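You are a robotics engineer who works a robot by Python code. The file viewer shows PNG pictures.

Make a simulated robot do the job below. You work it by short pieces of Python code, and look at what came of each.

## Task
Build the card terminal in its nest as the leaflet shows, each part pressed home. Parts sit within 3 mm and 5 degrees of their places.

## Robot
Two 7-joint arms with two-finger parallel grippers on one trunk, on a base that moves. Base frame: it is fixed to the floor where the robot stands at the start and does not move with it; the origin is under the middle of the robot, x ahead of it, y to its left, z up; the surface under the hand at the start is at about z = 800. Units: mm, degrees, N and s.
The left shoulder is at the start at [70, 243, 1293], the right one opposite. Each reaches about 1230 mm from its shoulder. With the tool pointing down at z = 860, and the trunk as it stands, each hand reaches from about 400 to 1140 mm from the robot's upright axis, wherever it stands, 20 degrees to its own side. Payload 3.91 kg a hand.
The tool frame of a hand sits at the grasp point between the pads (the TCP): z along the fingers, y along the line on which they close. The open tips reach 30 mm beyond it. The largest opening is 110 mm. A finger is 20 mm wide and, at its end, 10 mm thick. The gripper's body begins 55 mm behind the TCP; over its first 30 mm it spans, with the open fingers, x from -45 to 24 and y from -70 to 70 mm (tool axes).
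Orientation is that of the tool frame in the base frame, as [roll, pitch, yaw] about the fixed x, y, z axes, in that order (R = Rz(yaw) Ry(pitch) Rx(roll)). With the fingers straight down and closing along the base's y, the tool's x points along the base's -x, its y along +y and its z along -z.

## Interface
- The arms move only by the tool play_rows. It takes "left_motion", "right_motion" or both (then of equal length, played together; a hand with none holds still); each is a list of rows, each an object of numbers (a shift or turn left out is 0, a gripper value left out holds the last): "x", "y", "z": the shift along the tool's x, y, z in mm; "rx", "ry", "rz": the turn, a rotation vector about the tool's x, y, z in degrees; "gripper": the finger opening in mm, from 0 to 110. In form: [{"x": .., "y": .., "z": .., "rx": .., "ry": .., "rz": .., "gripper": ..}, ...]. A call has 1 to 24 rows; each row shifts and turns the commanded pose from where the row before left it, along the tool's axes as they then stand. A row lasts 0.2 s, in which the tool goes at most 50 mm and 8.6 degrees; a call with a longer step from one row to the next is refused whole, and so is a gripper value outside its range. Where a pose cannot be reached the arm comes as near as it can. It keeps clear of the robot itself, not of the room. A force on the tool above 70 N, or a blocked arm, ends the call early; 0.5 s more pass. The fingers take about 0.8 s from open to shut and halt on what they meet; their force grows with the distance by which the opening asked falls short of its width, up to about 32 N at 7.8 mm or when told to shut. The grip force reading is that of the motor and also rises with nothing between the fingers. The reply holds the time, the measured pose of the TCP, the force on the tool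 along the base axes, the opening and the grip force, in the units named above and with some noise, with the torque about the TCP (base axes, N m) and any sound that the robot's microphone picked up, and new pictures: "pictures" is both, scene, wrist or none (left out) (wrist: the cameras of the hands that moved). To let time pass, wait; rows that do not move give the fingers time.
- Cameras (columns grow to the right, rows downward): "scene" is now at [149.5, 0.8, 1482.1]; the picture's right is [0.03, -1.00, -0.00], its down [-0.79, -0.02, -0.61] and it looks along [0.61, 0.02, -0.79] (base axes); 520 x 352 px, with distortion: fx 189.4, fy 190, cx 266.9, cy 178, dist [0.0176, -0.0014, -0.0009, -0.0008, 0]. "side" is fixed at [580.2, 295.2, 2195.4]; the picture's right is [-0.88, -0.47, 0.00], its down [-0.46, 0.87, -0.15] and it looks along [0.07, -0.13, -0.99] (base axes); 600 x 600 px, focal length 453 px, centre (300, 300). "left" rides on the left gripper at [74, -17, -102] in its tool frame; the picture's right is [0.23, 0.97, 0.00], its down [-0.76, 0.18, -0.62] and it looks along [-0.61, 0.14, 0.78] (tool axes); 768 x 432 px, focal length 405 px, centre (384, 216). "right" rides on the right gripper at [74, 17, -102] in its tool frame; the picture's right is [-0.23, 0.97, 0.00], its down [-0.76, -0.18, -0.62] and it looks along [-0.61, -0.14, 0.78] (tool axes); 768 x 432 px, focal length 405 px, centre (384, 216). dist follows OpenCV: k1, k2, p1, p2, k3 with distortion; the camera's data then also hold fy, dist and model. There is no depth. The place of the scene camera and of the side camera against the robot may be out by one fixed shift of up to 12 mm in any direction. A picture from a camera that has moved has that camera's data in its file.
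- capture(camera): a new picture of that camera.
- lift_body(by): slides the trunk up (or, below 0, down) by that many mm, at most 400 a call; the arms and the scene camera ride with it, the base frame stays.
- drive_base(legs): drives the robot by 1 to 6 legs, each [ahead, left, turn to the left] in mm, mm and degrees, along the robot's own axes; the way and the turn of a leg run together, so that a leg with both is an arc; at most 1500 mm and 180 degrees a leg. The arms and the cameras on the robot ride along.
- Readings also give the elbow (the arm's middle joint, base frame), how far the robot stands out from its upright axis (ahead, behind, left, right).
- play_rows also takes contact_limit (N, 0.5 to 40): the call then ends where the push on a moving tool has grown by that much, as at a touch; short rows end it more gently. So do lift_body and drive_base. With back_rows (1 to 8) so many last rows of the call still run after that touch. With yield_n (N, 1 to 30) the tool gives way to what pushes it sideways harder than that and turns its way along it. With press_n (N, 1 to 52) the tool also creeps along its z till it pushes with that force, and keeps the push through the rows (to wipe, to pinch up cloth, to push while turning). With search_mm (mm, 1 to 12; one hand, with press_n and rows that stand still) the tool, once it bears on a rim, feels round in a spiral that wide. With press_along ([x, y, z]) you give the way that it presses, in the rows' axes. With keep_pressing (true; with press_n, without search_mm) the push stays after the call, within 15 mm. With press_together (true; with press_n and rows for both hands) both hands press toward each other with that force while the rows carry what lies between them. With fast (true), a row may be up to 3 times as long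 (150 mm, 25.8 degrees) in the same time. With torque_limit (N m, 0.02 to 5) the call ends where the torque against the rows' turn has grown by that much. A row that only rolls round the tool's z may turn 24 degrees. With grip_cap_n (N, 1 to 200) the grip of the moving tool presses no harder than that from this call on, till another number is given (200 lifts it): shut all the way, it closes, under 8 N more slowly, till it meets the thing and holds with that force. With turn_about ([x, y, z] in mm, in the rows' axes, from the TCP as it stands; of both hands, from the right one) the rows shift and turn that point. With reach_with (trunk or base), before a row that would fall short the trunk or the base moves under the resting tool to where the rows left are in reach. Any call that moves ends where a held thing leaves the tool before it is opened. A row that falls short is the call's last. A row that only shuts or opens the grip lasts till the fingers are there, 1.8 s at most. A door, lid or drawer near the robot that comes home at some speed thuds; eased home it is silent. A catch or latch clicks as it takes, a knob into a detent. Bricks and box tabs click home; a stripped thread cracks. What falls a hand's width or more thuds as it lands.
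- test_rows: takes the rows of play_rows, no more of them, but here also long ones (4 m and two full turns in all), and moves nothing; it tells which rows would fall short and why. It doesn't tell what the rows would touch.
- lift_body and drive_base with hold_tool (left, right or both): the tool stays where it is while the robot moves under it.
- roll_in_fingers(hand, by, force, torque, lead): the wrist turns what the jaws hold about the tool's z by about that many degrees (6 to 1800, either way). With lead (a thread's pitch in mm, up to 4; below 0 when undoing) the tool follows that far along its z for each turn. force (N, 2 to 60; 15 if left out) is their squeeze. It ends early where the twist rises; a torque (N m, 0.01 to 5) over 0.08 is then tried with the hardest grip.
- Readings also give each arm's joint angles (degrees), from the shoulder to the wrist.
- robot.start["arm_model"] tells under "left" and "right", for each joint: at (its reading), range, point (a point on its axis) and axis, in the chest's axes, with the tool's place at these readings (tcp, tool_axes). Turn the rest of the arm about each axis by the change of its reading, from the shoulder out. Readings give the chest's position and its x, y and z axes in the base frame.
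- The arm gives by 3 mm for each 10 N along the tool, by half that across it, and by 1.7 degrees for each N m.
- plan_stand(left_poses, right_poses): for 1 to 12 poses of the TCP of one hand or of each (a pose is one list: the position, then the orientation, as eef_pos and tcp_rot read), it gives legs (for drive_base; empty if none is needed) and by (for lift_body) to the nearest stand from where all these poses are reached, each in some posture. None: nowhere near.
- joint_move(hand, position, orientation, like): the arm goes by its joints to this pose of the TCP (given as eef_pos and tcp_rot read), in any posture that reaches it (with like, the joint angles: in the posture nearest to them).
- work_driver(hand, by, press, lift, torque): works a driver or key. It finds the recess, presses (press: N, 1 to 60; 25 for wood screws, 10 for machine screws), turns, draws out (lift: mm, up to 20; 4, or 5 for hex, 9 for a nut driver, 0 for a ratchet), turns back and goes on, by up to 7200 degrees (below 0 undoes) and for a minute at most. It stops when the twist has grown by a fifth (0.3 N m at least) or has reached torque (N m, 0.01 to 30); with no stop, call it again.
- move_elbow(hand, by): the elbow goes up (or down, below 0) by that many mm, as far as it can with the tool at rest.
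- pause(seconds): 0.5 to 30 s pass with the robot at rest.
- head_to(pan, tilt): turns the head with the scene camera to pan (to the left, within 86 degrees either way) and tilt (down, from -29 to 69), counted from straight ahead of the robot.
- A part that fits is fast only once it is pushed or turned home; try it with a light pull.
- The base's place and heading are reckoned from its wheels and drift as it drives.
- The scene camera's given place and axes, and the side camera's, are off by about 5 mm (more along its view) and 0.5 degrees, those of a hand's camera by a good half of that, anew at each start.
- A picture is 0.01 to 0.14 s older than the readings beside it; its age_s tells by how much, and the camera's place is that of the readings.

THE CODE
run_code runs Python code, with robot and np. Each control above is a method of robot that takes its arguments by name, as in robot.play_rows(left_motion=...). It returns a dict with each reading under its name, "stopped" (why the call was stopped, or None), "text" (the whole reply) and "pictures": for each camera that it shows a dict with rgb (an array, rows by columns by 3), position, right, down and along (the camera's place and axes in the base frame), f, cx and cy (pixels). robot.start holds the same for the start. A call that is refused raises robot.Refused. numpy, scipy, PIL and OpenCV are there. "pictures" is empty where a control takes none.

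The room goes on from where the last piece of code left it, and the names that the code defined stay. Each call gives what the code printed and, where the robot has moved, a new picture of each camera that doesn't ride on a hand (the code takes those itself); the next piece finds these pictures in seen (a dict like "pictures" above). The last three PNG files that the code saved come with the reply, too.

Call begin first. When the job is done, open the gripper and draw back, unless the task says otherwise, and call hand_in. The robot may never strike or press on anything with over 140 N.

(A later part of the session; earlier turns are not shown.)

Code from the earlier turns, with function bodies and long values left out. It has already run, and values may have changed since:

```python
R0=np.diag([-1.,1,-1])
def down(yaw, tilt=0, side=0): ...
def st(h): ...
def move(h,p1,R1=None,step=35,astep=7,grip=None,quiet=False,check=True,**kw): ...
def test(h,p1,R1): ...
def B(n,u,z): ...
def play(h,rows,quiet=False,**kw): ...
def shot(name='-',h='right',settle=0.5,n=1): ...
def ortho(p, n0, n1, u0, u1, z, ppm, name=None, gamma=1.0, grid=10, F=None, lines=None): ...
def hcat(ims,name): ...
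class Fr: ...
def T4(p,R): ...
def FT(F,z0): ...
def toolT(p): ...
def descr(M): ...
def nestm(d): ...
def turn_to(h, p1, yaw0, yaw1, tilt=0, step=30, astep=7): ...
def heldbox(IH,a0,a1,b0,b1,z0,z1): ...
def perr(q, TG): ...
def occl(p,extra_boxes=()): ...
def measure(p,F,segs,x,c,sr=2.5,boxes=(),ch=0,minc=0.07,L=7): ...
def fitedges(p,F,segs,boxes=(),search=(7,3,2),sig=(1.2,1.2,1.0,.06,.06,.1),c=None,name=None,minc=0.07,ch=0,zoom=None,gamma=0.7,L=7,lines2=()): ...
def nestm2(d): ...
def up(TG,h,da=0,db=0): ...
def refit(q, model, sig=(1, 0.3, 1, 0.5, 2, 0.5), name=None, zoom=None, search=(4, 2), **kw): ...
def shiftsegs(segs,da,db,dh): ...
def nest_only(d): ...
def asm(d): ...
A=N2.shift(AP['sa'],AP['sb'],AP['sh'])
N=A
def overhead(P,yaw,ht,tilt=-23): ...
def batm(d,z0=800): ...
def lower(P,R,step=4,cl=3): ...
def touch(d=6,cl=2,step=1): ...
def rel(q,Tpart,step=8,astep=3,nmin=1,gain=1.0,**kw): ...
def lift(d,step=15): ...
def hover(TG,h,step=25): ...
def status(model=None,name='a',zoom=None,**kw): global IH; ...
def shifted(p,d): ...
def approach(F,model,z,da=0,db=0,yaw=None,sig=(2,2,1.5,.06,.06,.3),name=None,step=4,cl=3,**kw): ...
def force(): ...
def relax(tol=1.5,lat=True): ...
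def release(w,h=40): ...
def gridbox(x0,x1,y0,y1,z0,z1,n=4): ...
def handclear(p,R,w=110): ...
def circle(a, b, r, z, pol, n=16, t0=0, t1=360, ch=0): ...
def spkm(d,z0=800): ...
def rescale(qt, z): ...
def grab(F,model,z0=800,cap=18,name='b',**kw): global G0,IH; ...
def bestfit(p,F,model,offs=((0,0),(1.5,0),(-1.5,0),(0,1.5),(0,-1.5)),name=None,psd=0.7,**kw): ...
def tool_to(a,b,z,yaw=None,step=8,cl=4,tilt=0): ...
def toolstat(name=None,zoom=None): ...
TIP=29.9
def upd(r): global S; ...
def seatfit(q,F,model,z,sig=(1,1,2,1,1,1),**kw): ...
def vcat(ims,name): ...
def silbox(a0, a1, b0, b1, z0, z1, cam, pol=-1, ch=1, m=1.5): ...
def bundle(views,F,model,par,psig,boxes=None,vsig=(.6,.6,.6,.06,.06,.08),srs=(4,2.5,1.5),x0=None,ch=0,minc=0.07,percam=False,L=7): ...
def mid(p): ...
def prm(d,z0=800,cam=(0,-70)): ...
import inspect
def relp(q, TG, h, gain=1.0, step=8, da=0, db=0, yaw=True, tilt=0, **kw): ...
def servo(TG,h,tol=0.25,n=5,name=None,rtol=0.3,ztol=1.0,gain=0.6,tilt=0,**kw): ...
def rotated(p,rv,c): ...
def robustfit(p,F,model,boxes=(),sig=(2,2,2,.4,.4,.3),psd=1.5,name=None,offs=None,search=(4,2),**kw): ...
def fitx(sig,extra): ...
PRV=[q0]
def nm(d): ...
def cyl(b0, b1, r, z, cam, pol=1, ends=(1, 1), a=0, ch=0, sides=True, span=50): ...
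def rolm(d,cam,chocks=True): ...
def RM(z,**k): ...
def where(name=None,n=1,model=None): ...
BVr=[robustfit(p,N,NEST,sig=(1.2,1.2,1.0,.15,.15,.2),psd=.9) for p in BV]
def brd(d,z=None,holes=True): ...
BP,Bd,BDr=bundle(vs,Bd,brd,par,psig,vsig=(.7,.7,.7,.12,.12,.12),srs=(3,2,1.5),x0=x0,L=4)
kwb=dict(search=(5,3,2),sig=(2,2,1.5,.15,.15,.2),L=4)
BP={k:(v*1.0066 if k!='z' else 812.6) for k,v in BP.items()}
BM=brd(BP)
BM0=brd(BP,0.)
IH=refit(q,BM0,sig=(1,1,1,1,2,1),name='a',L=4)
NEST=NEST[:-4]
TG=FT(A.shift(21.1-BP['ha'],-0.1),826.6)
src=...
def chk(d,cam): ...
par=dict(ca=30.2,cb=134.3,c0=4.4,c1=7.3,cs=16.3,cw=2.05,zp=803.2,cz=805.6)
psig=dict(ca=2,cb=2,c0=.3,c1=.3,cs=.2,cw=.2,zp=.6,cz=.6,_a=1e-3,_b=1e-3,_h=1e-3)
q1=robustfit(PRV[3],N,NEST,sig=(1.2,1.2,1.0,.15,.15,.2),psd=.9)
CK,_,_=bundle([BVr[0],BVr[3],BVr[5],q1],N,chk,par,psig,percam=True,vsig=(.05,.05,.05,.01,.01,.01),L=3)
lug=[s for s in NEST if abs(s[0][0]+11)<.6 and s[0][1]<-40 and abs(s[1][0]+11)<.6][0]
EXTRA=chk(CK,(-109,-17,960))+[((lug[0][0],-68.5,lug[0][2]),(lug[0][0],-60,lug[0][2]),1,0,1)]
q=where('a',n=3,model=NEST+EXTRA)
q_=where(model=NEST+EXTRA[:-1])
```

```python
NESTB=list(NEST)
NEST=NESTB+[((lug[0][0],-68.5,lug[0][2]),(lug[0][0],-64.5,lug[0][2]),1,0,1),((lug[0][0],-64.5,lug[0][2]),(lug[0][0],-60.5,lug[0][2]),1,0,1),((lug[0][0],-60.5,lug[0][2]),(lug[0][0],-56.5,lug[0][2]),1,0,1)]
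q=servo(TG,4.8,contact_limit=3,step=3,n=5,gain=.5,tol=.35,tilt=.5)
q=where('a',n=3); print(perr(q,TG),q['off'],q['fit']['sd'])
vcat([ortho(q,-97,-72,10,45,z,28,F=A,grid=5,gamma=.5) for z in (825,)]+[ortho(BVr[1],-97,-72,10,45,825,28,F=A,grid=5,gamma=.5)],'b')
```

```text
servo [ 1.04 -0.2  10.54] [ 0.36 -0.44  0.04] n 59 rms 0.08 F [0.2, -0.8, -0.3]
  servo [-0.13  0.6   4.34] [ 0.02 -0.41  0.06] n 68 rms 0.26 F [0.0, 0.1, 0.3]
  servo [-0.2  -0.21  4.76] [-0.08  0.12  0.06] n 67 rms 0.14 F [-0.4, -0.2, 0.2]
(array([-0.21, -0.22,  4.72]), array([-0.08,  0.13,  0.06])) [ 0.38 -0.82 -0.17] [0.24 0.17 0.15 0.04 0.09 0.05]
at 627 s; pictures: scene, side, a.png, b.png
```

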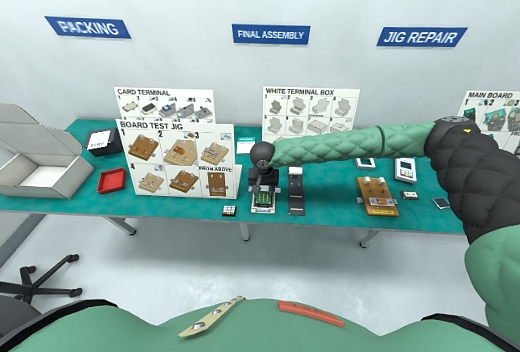

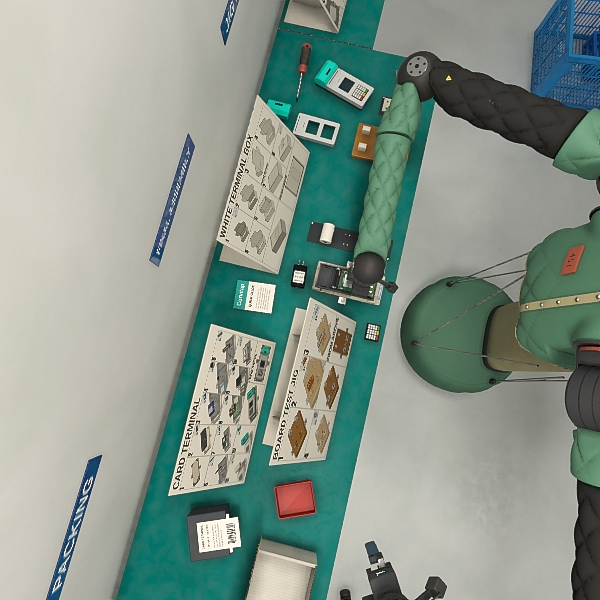

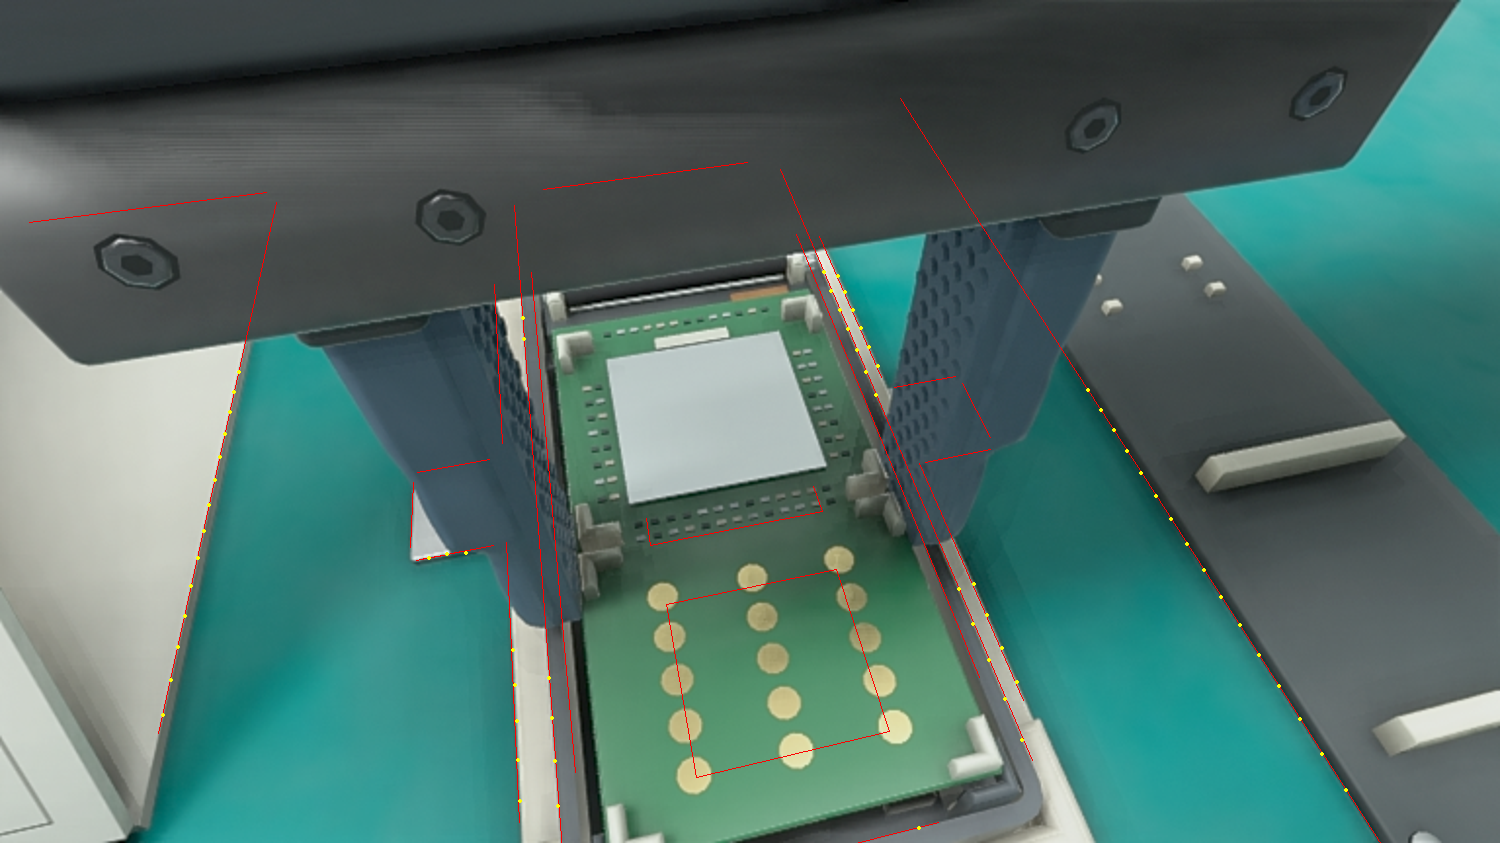

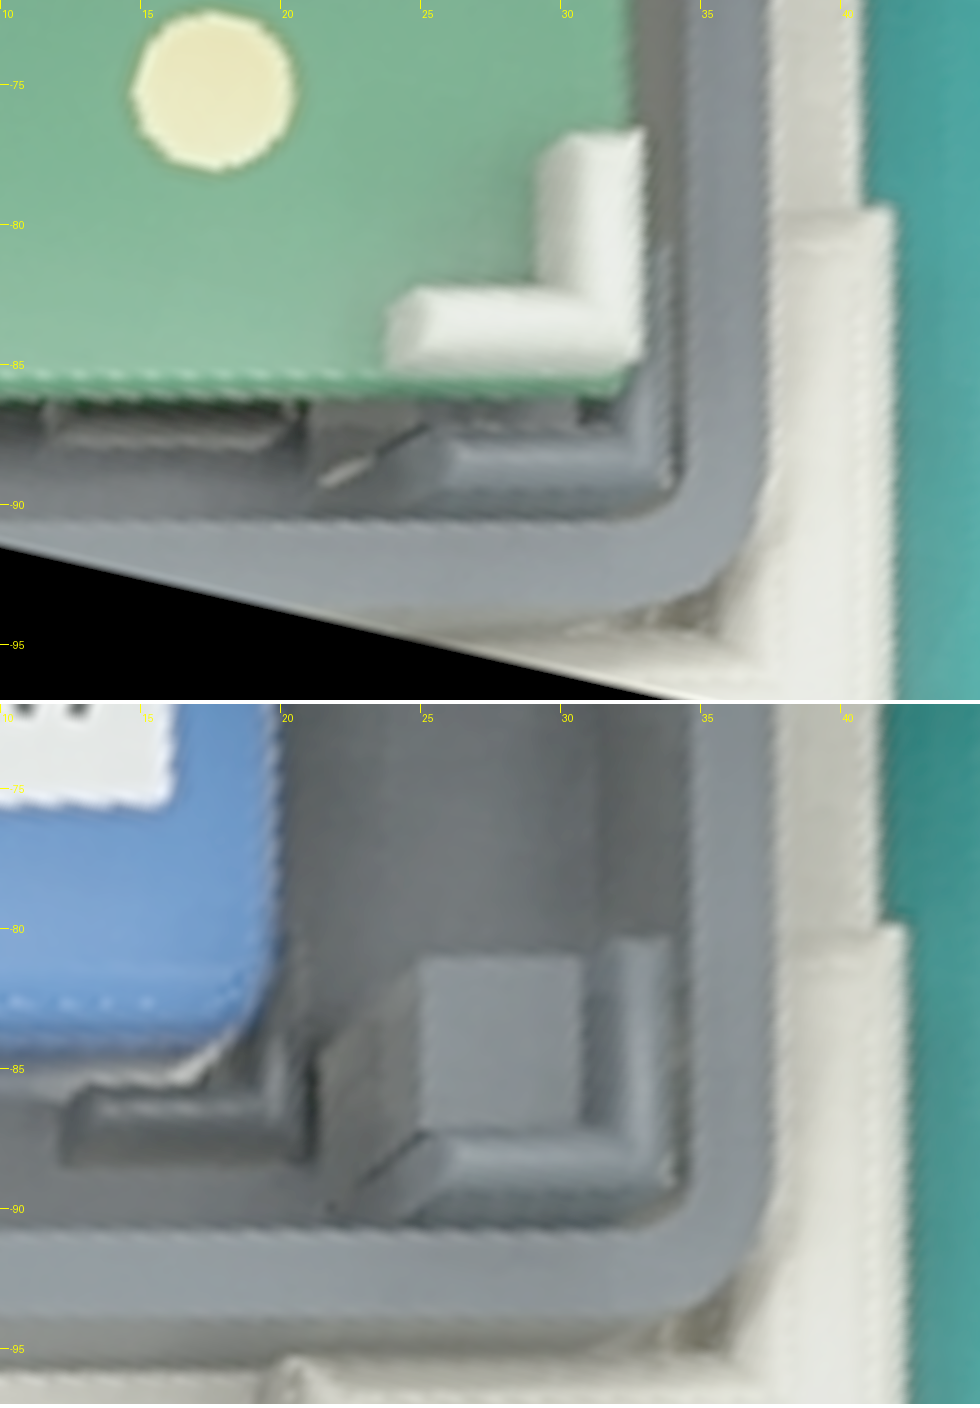

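```python
r=relp(q,TG,-2,gain=.5,step=.8,contact_limit=4)
q=status(BM0,name='a',L=4,sig=(1,1,1,1,2,1))
```

```text
>> stopped in row 9 (right hand): the force on the tool changed by as much as was asked; the commanded pose now lies on the row's line, as far along as the tool got
  refit n 158 rms 0.15 x [ 0.02  0.01  0.06  0.15 -0.2   0.05] sd [0.06 0.03 0.11 0.21 0.11 0.04]
STATUS part [0.83 0.44 0.41] [-0.06 -0.07  0.06] F [-0.73  0.02  0.4 ] M [0.0, 0.0, -0.01] w 59.0
at 630 s; pictures: scene, side, a.png
```

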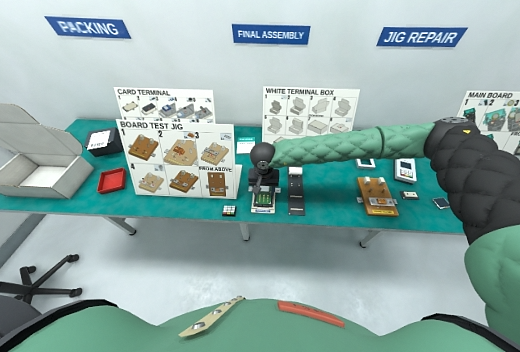

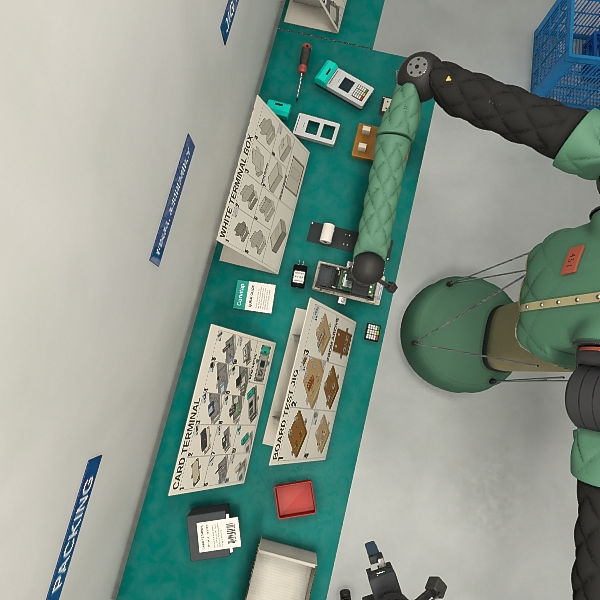

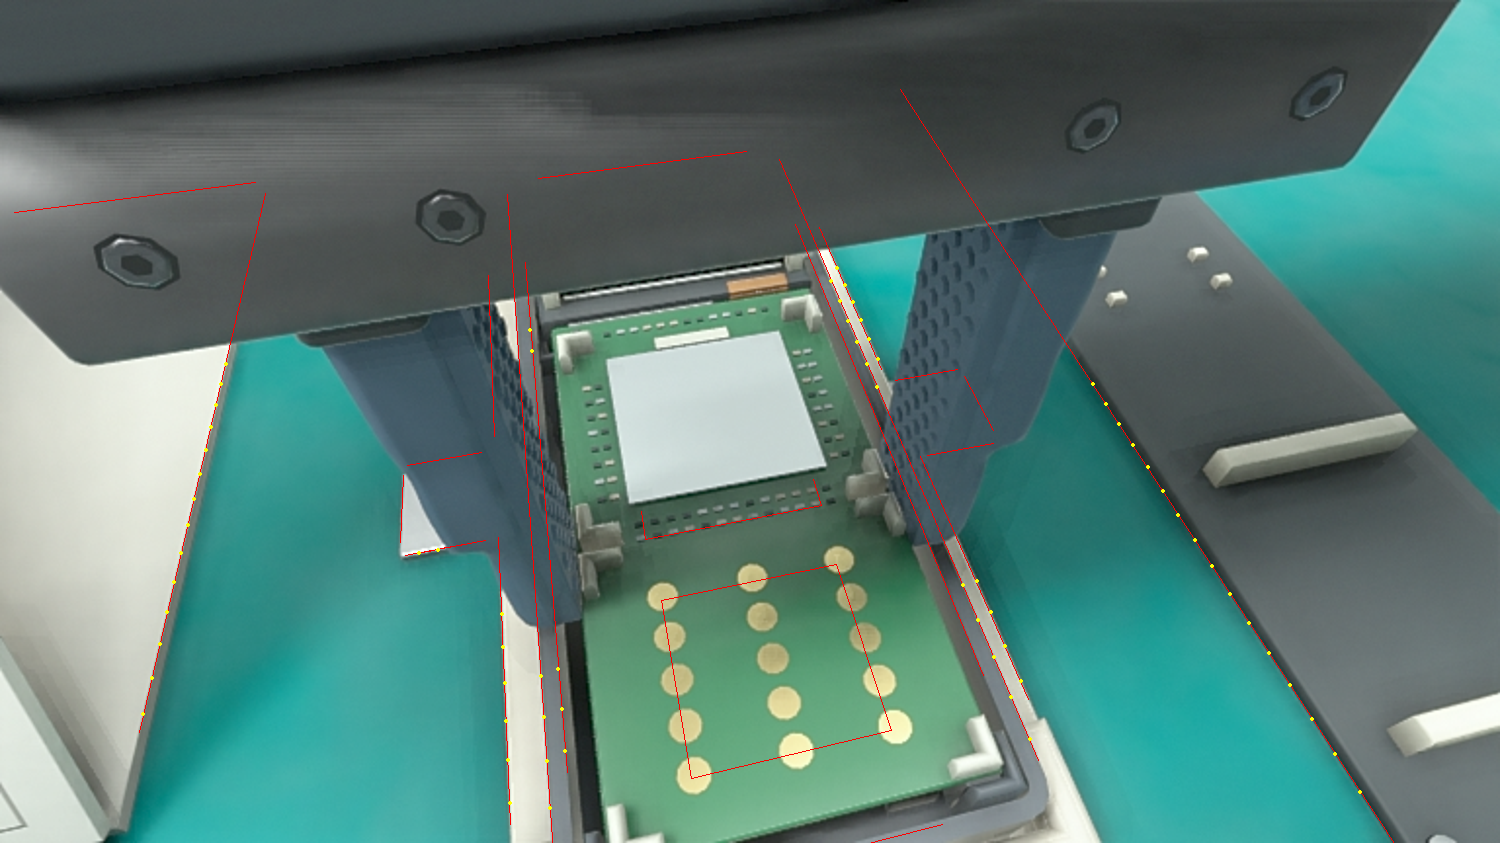

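```python
r=play('right',[dict(x=0)]*8,press_n=12)
q=status(BM0,name='a',L=4,sig=(1,1,1,1,2,1),zoom=(200,0,560,330))
```

```text
right t 632.1 pos [551.1, -27.6, 851.3] rot [-179.9, -0.5, -165.9] F [-1.3, -0.8, 12.0] M [-0.02, 0.03, -0.08] w 59.0 gf 17.9 stop None
  refit n 157 rms 0.16 x [-0.11  0.01  1.11  0.04 -0.09  0.08] sd [0.05 0.03 0.11 0.22 0.11 0.04]
STATUS part [0.87 0.43 0.32] [ 0.   -0.12  0.06] F [-1.99  1.36 11.2 ] M [-0.05, 0.03, -0.07] w 59.0
at 633 s; pictures: scene, side, a.png
```

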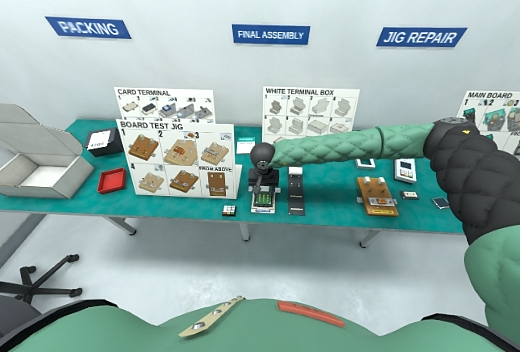

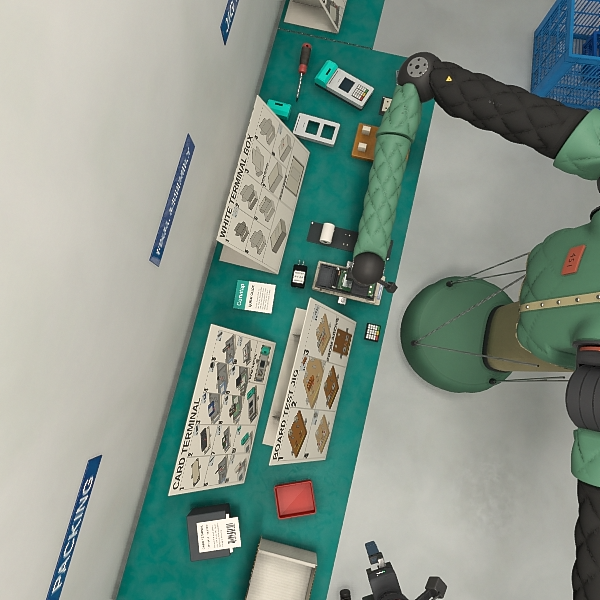

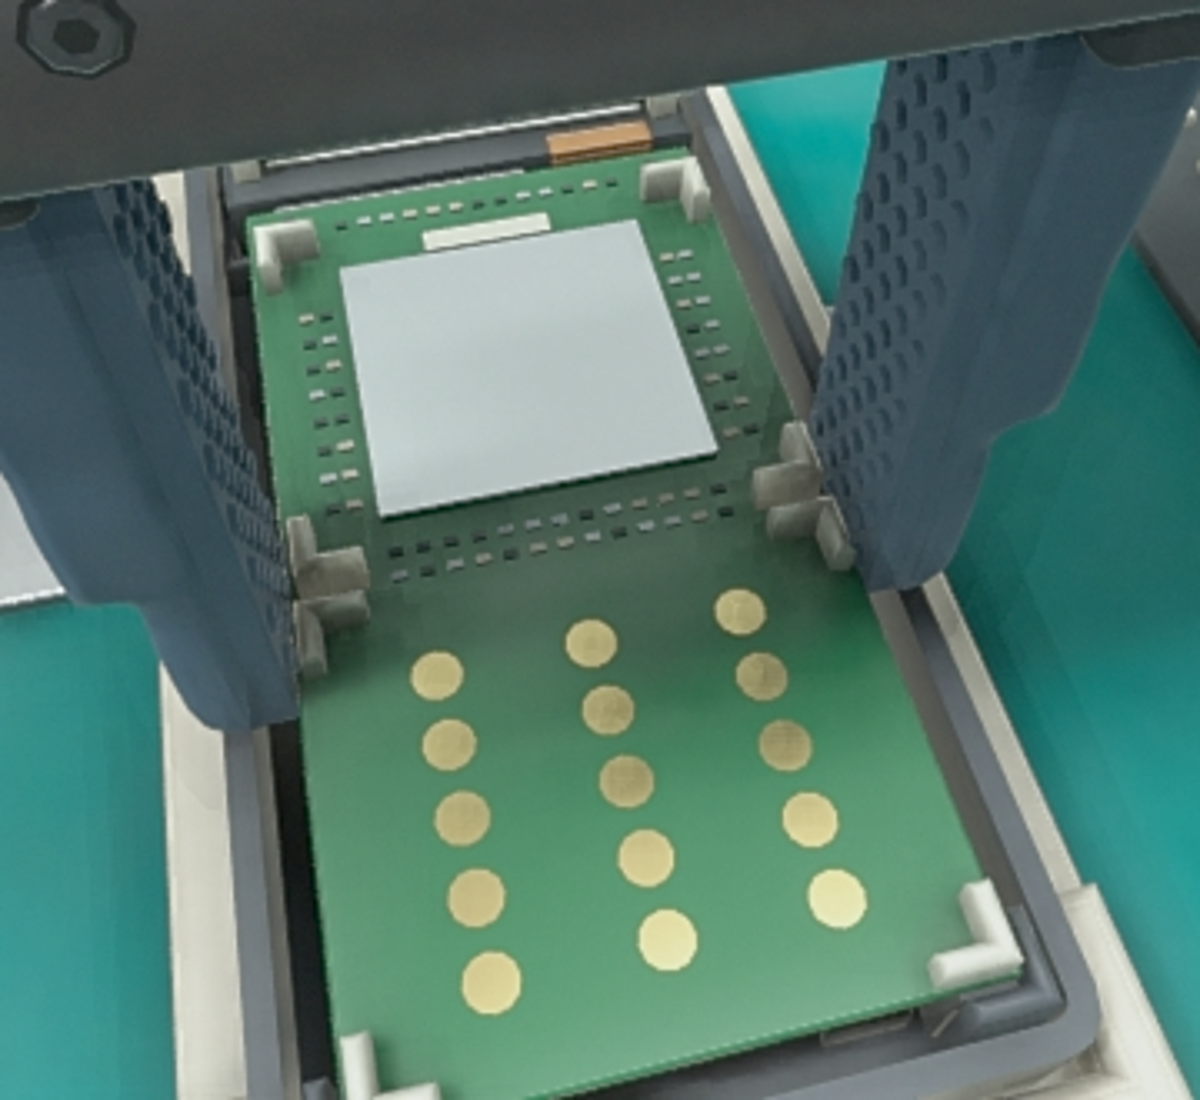

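```python
relax(); play('right',[dict(gripper=72)]); HB=[]
lift(12,4); lift(14,7)
NEST=[s for i,s in enumerate(NESTB) if i<21]; print(len(NESTB),NEST[-1])
play('right',[dict(gripper=100)],quiet=True)
p,R=overhead(A(12,0,827),A.hd,176); move('right',p,R,step=20,quiet=True); q=where(n=3); print(q['off'],q['fit']['n'],q['fit']['rms'])
Bs=A.shift(21.1-BP['ha'],-0.1); BMs=brd(BP,826.6)
r=seatfit(q,Bs,BMs,826.6,L=4)
ortho(q,5,45,-40,40,827,16,'a',F=A,grid=5,gamma=.7); qo=q
```

```text
relax [-0.4 -0.6 -0.7] 3
right t 636.5 pos [549.2, -27.8, 852.1] rot [-179.9, -0.6, -165.8] F [-0.5, -0.2, -0.3] M [0.02, 0.02, 0.01] w 72.1 gf 0.1 stop None
28 ((np.float64(-90.3094457142189), np.float64(-20.0), np.float64(822.8472631819423)), (np.float64(-90.3094457142189), np.float64(20.0), np.float64(822.8472631819423)), -1)
[ 1.33 -1.04  0.61] 106 0.1399719365635969
  seat [-1.05  0.44  0.25] rot [0.07 1.29 0.08] n 63 rms 0.41 sd [0.05 0.09 0.44 0.68 0.69 0.15]
at 641 s; pictures: scene, side, a.png
```

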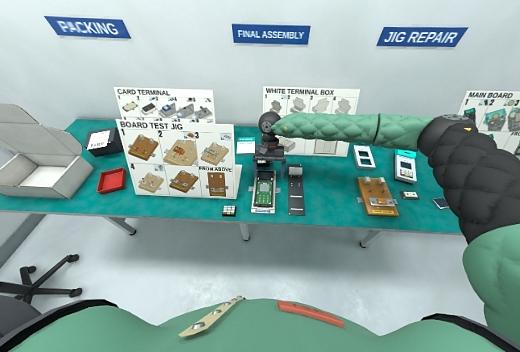

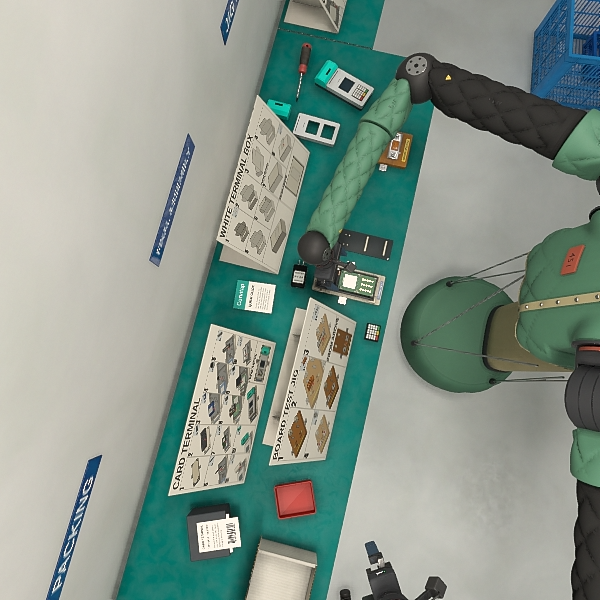

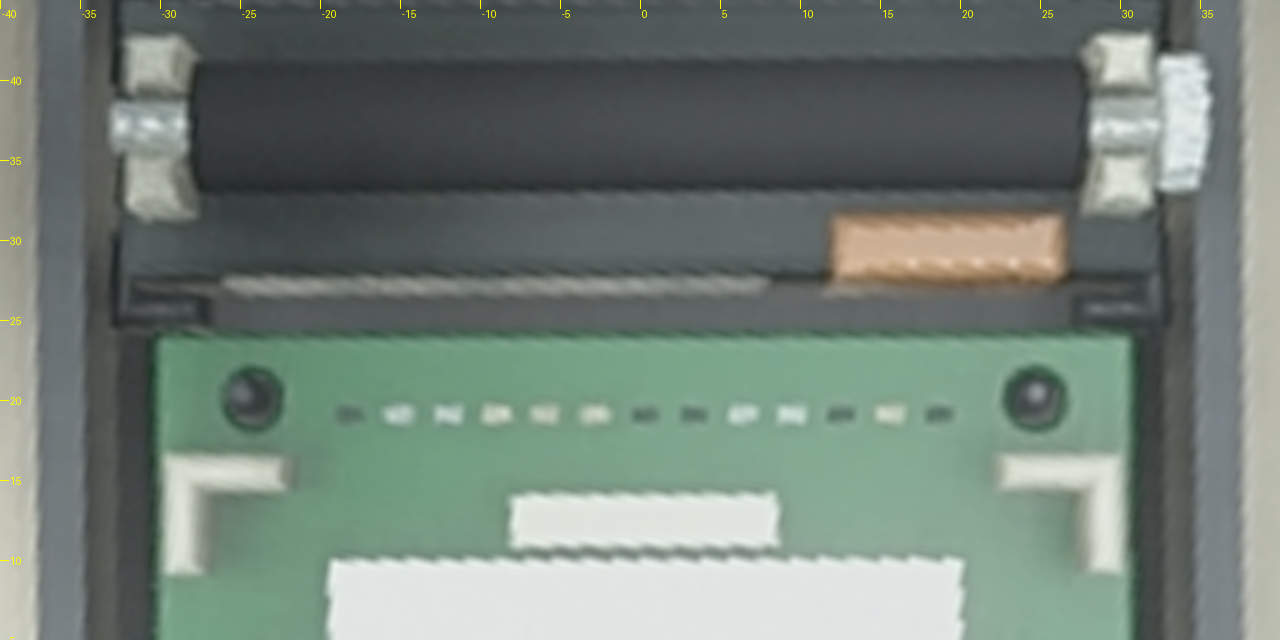

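```python
move('right',A(-28,.7,880),down(A.hd),step=20,quiet=True,grip=0)
approach(Bs,BMs,863,da=3,db=.7,**kwb)
touch(9,3,1); q=approach(Bs,BMs,None,**kwb); print('tip',q['tp'][2]-TIP)
r=play('right',[dict(x=0)]*8,press_n=14); q=approach(Bs,BMs,None,**kwb)
q=where('a'); seatfit(q,Bs,BMs,826.6,L=4);
```

```text
at [  5.79   0.1  880.93] n 136 rms 0.14 off [ 1.14  0.56 -0.22]
  >> stopped in row 6 (right hand): the force on the tool changed by as much as was asked; the commanded pose now lies on the row's line, as far along as the tool got
touch True F [-0.4, 0.4, 0.2]
  at [  0.44   2.06 858.63] n 111 rms 0.14 off [ 0.24 -0.06 -0.34]
tip 828.7253080619289
right t 648.8 pos [554.0, -28.2, 858.6] rot [-179.9, 0.0, -165.9] F [-2.0, -1.8, 14.1] M [-0.04, -0.07, -0.03] w 0.0 gf 17.3 stop None
  at [  0.42   2.1  858.43] n 111 rms 0.12 off [ 0.12 -0.74 -1.18]
  seat [0.22 0.41 0.31] rot [ 0.11 -0.06  0.1 ] n 111 rms 0.14 sd [0.06 0.03 0.19 0.29 0.38 0.06]
at 650 s; pictures: scene, side, a.png
```

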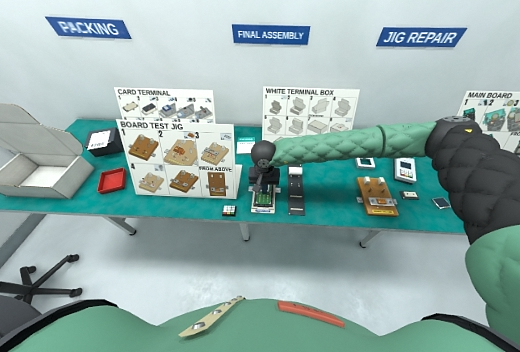

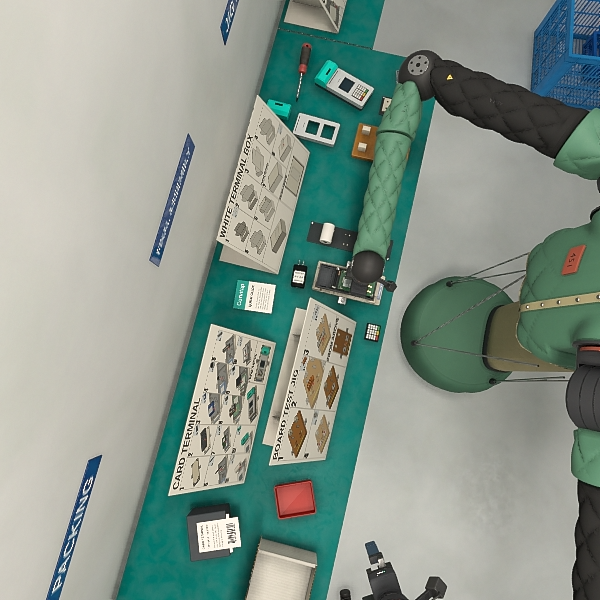

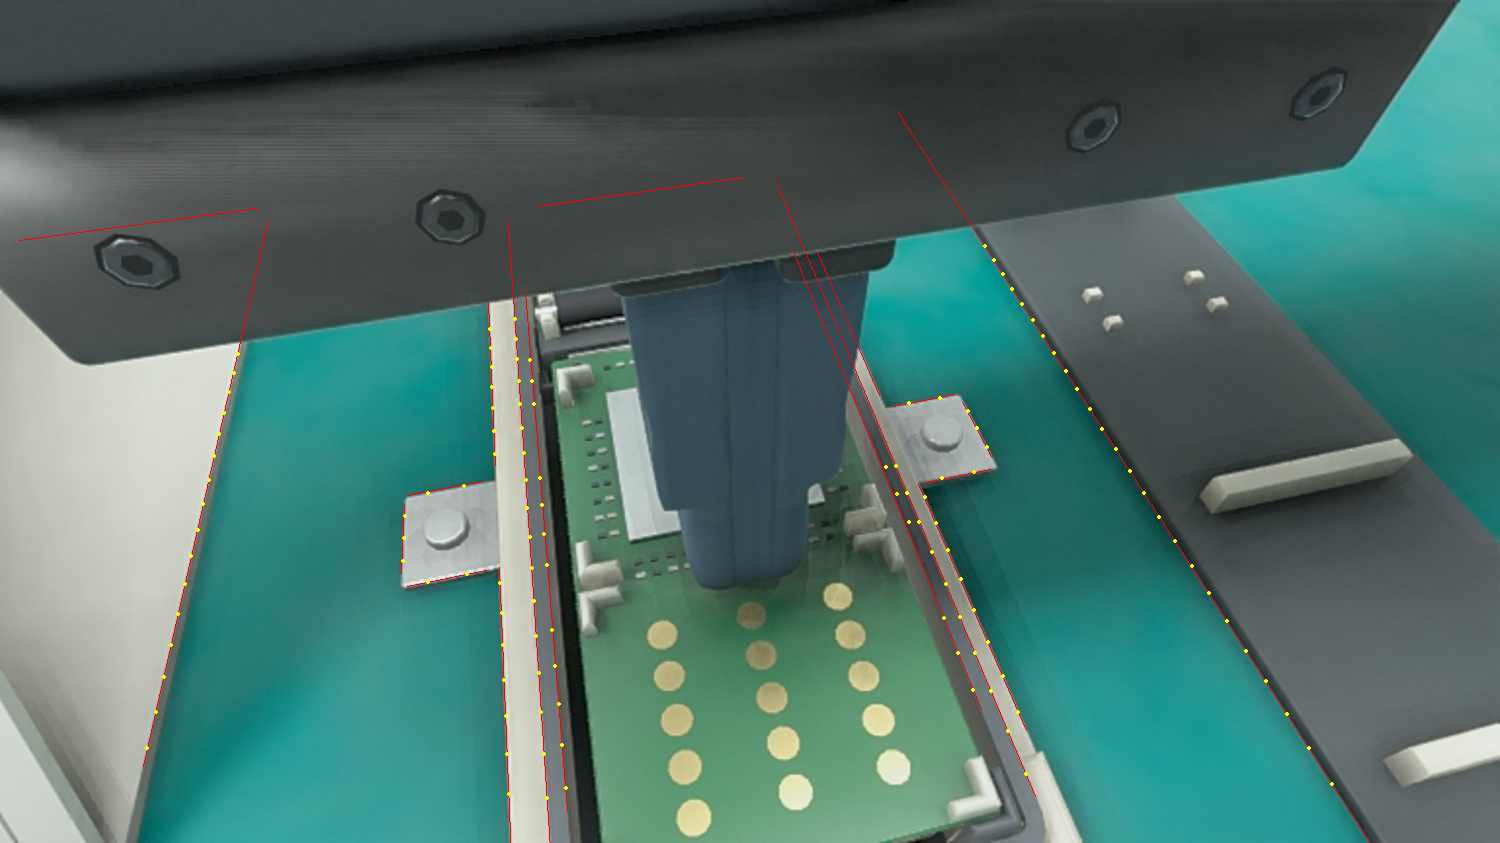

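```python
r=play('right',[dict(x=0)]*8,press_n=26)
q=where(); seatfit(q,Bs,BMs,826.6,L=4);
relax(); lift(10,5)
move('right',A(-75,.7,872),down(A.hd),step=20,quiet=True,grip=100)
q=where('a',n=3); seatfit(q,Bs,BMs,826.6,L=4); KV=[q]
vcat([ortho(q,-97,-72,-40,40,826.6,16,F=A,grid=5,gamma=.6)],'b')
```

```text
right t 651.6 pos [553.9, -27.8, 858.4] rot [-179.9, 0.0, -165.9] F [-3.0, -4.2, 24.8] M [-0.06, -0.07, -0.05] w 0.0 gf 17.2 stop None
  seat [0.3  0.38 0.25] rot [ 0.23 -0.06  0.09] n 111 rms 0.13 sd [0.06 0.03 0.19 0.29 0.37 0.06]
relax [-0.2 -0.2 -0.4] 3
  seat [-0.16  0.44  0.4 ] rot [-0.31  0.26 -0.03] n 150 rms 0.11 sd [0.14 0.04 0.19 0.22 0.15 0.06]
at 658 s; pictures: scene, side, a.png, b.png
```

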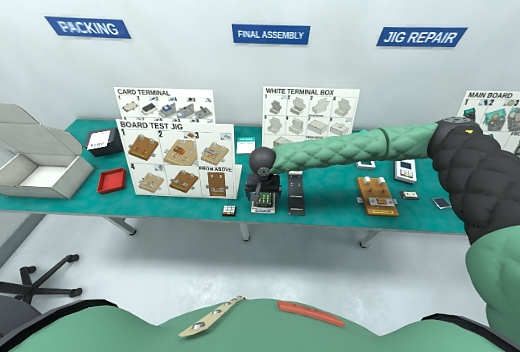

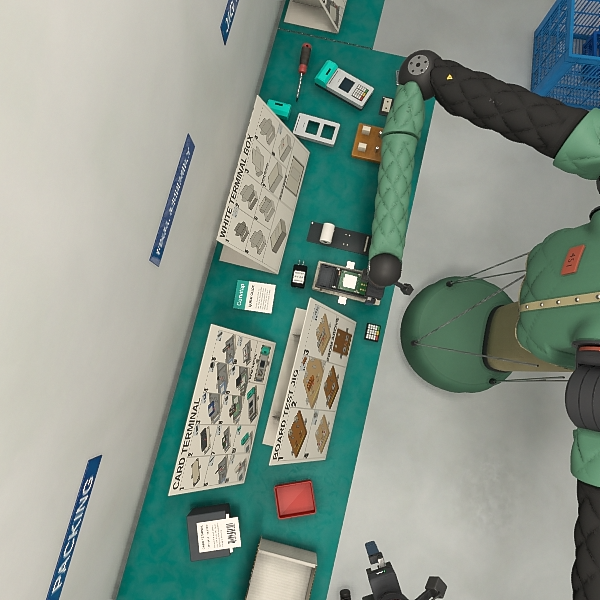

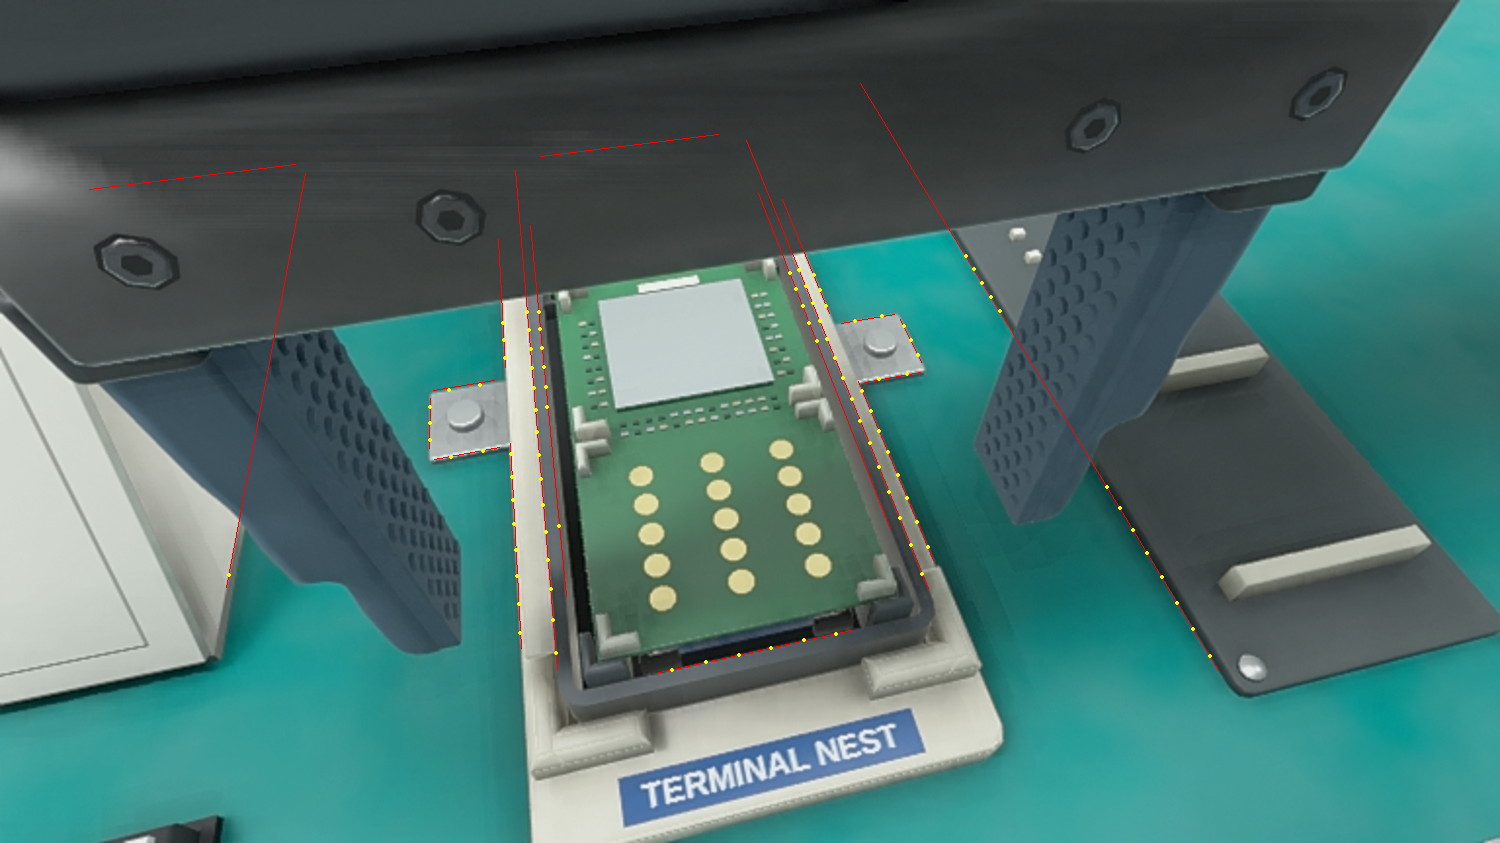

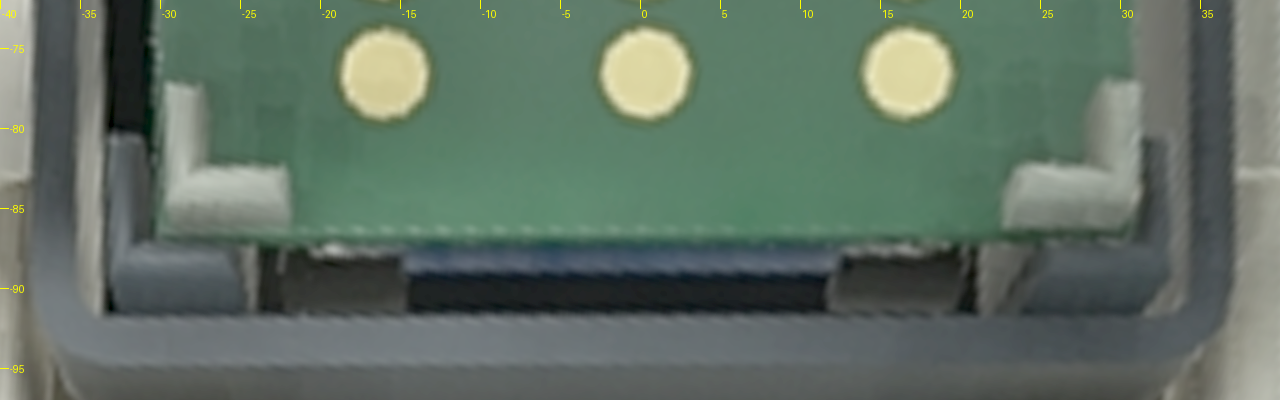

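```python
Bs=A.shift(21.1-BP['ha']+.05,0.3); BMs=brd(BP,826.9)
NEST=NEST+shiftsegs(BMs,21.1-BP['ha']+.05,0.3) if False else NEST
p,R=overhead(Bs(-30,0,827),A.hd,176); move('right',p,R,step=20,quiet=True); q=bestfit(shot(n=3),Bs,BMs,**kwb); KV.append(q); print(q['off'],q['fit']['n'],q['fit']['rms'])
ortho(q,-60,5,-36,36,829,16,'a',F=Bs,grid=5,gamma=1)
Kf=Fr(B(450,52,0)[:2],15.0)
move('right',A(-90,-40,900),down(A.hd),step=20,quiet=True,grip=80)
p=Kf(0,0,868); print(handclear(p,down(Kf.hd),80),test('right',p,down(Kf.hd))['text'])
```

```text
[ 0.28 -0.83 -0.15] 173 0.2149245907636194
every row is in reach
{'btj': 53, 'wtb': 308} every row is in reach
at 662 s; pictures: scene, side, a.png
```

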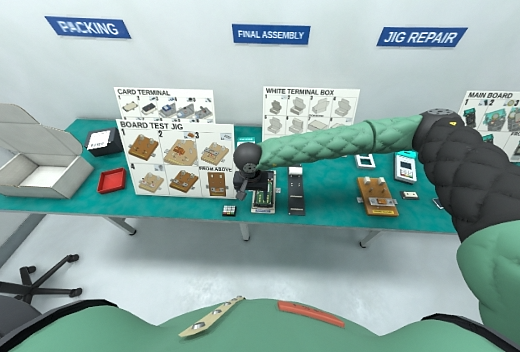

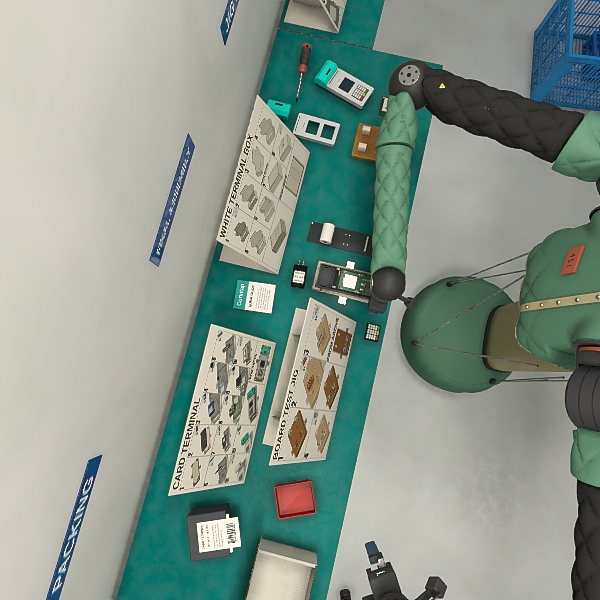

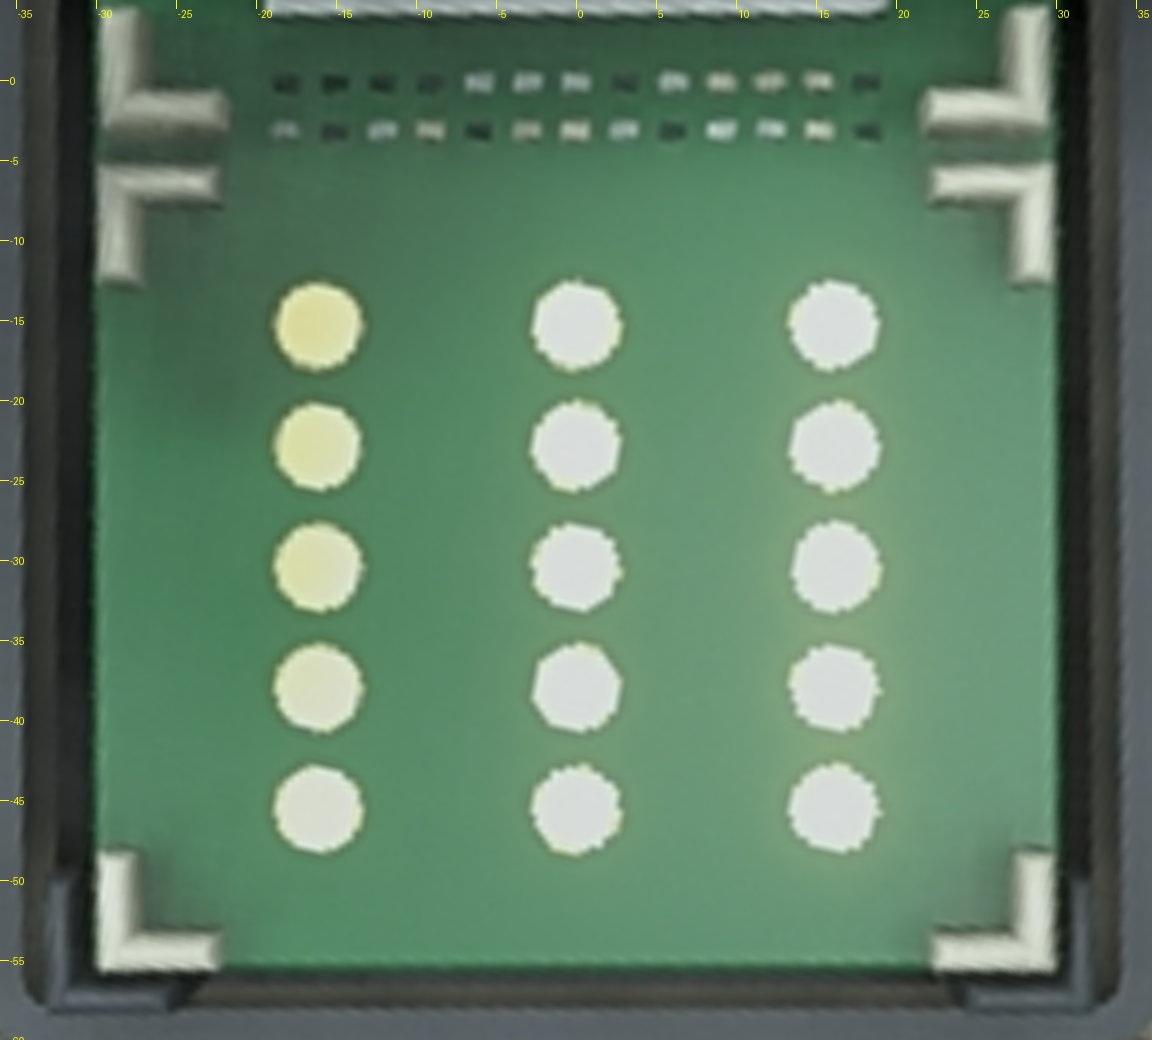

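```python
move('right',Kf(0,0,870),down(Kf.hd),step=20,quiet=True); KP=[shot('a',n=3)]
move('right',Kf(-35,10,862),down(Kf.hd),step=20,quiet=True); KP.append(shot(n=3))
move('right',Kf(-5,40,875),down(Kf.hd),step=20,quiet=True,grip=105); KP.append(shot(n=3))
move('right',Kf(0,0,880),down(Kf.hd),step=20,quiet=True)
p,R=overhead(Kf(-15,0,808),Kf.hd,185); print(handclear(p,R,105),test('right',p,R)['text'])
hcat([ortho(mid(KP[i]),-35,35,-36,36,808,8,F=Kf,grid=10,gamma=.7) for i in (0,1,2)],'b')
```

```text
every row is in reach
{'btj': 27, 'wtb': 270} every row is in reach
at 667 s; pictures: scene, side, a.png, b.png
```

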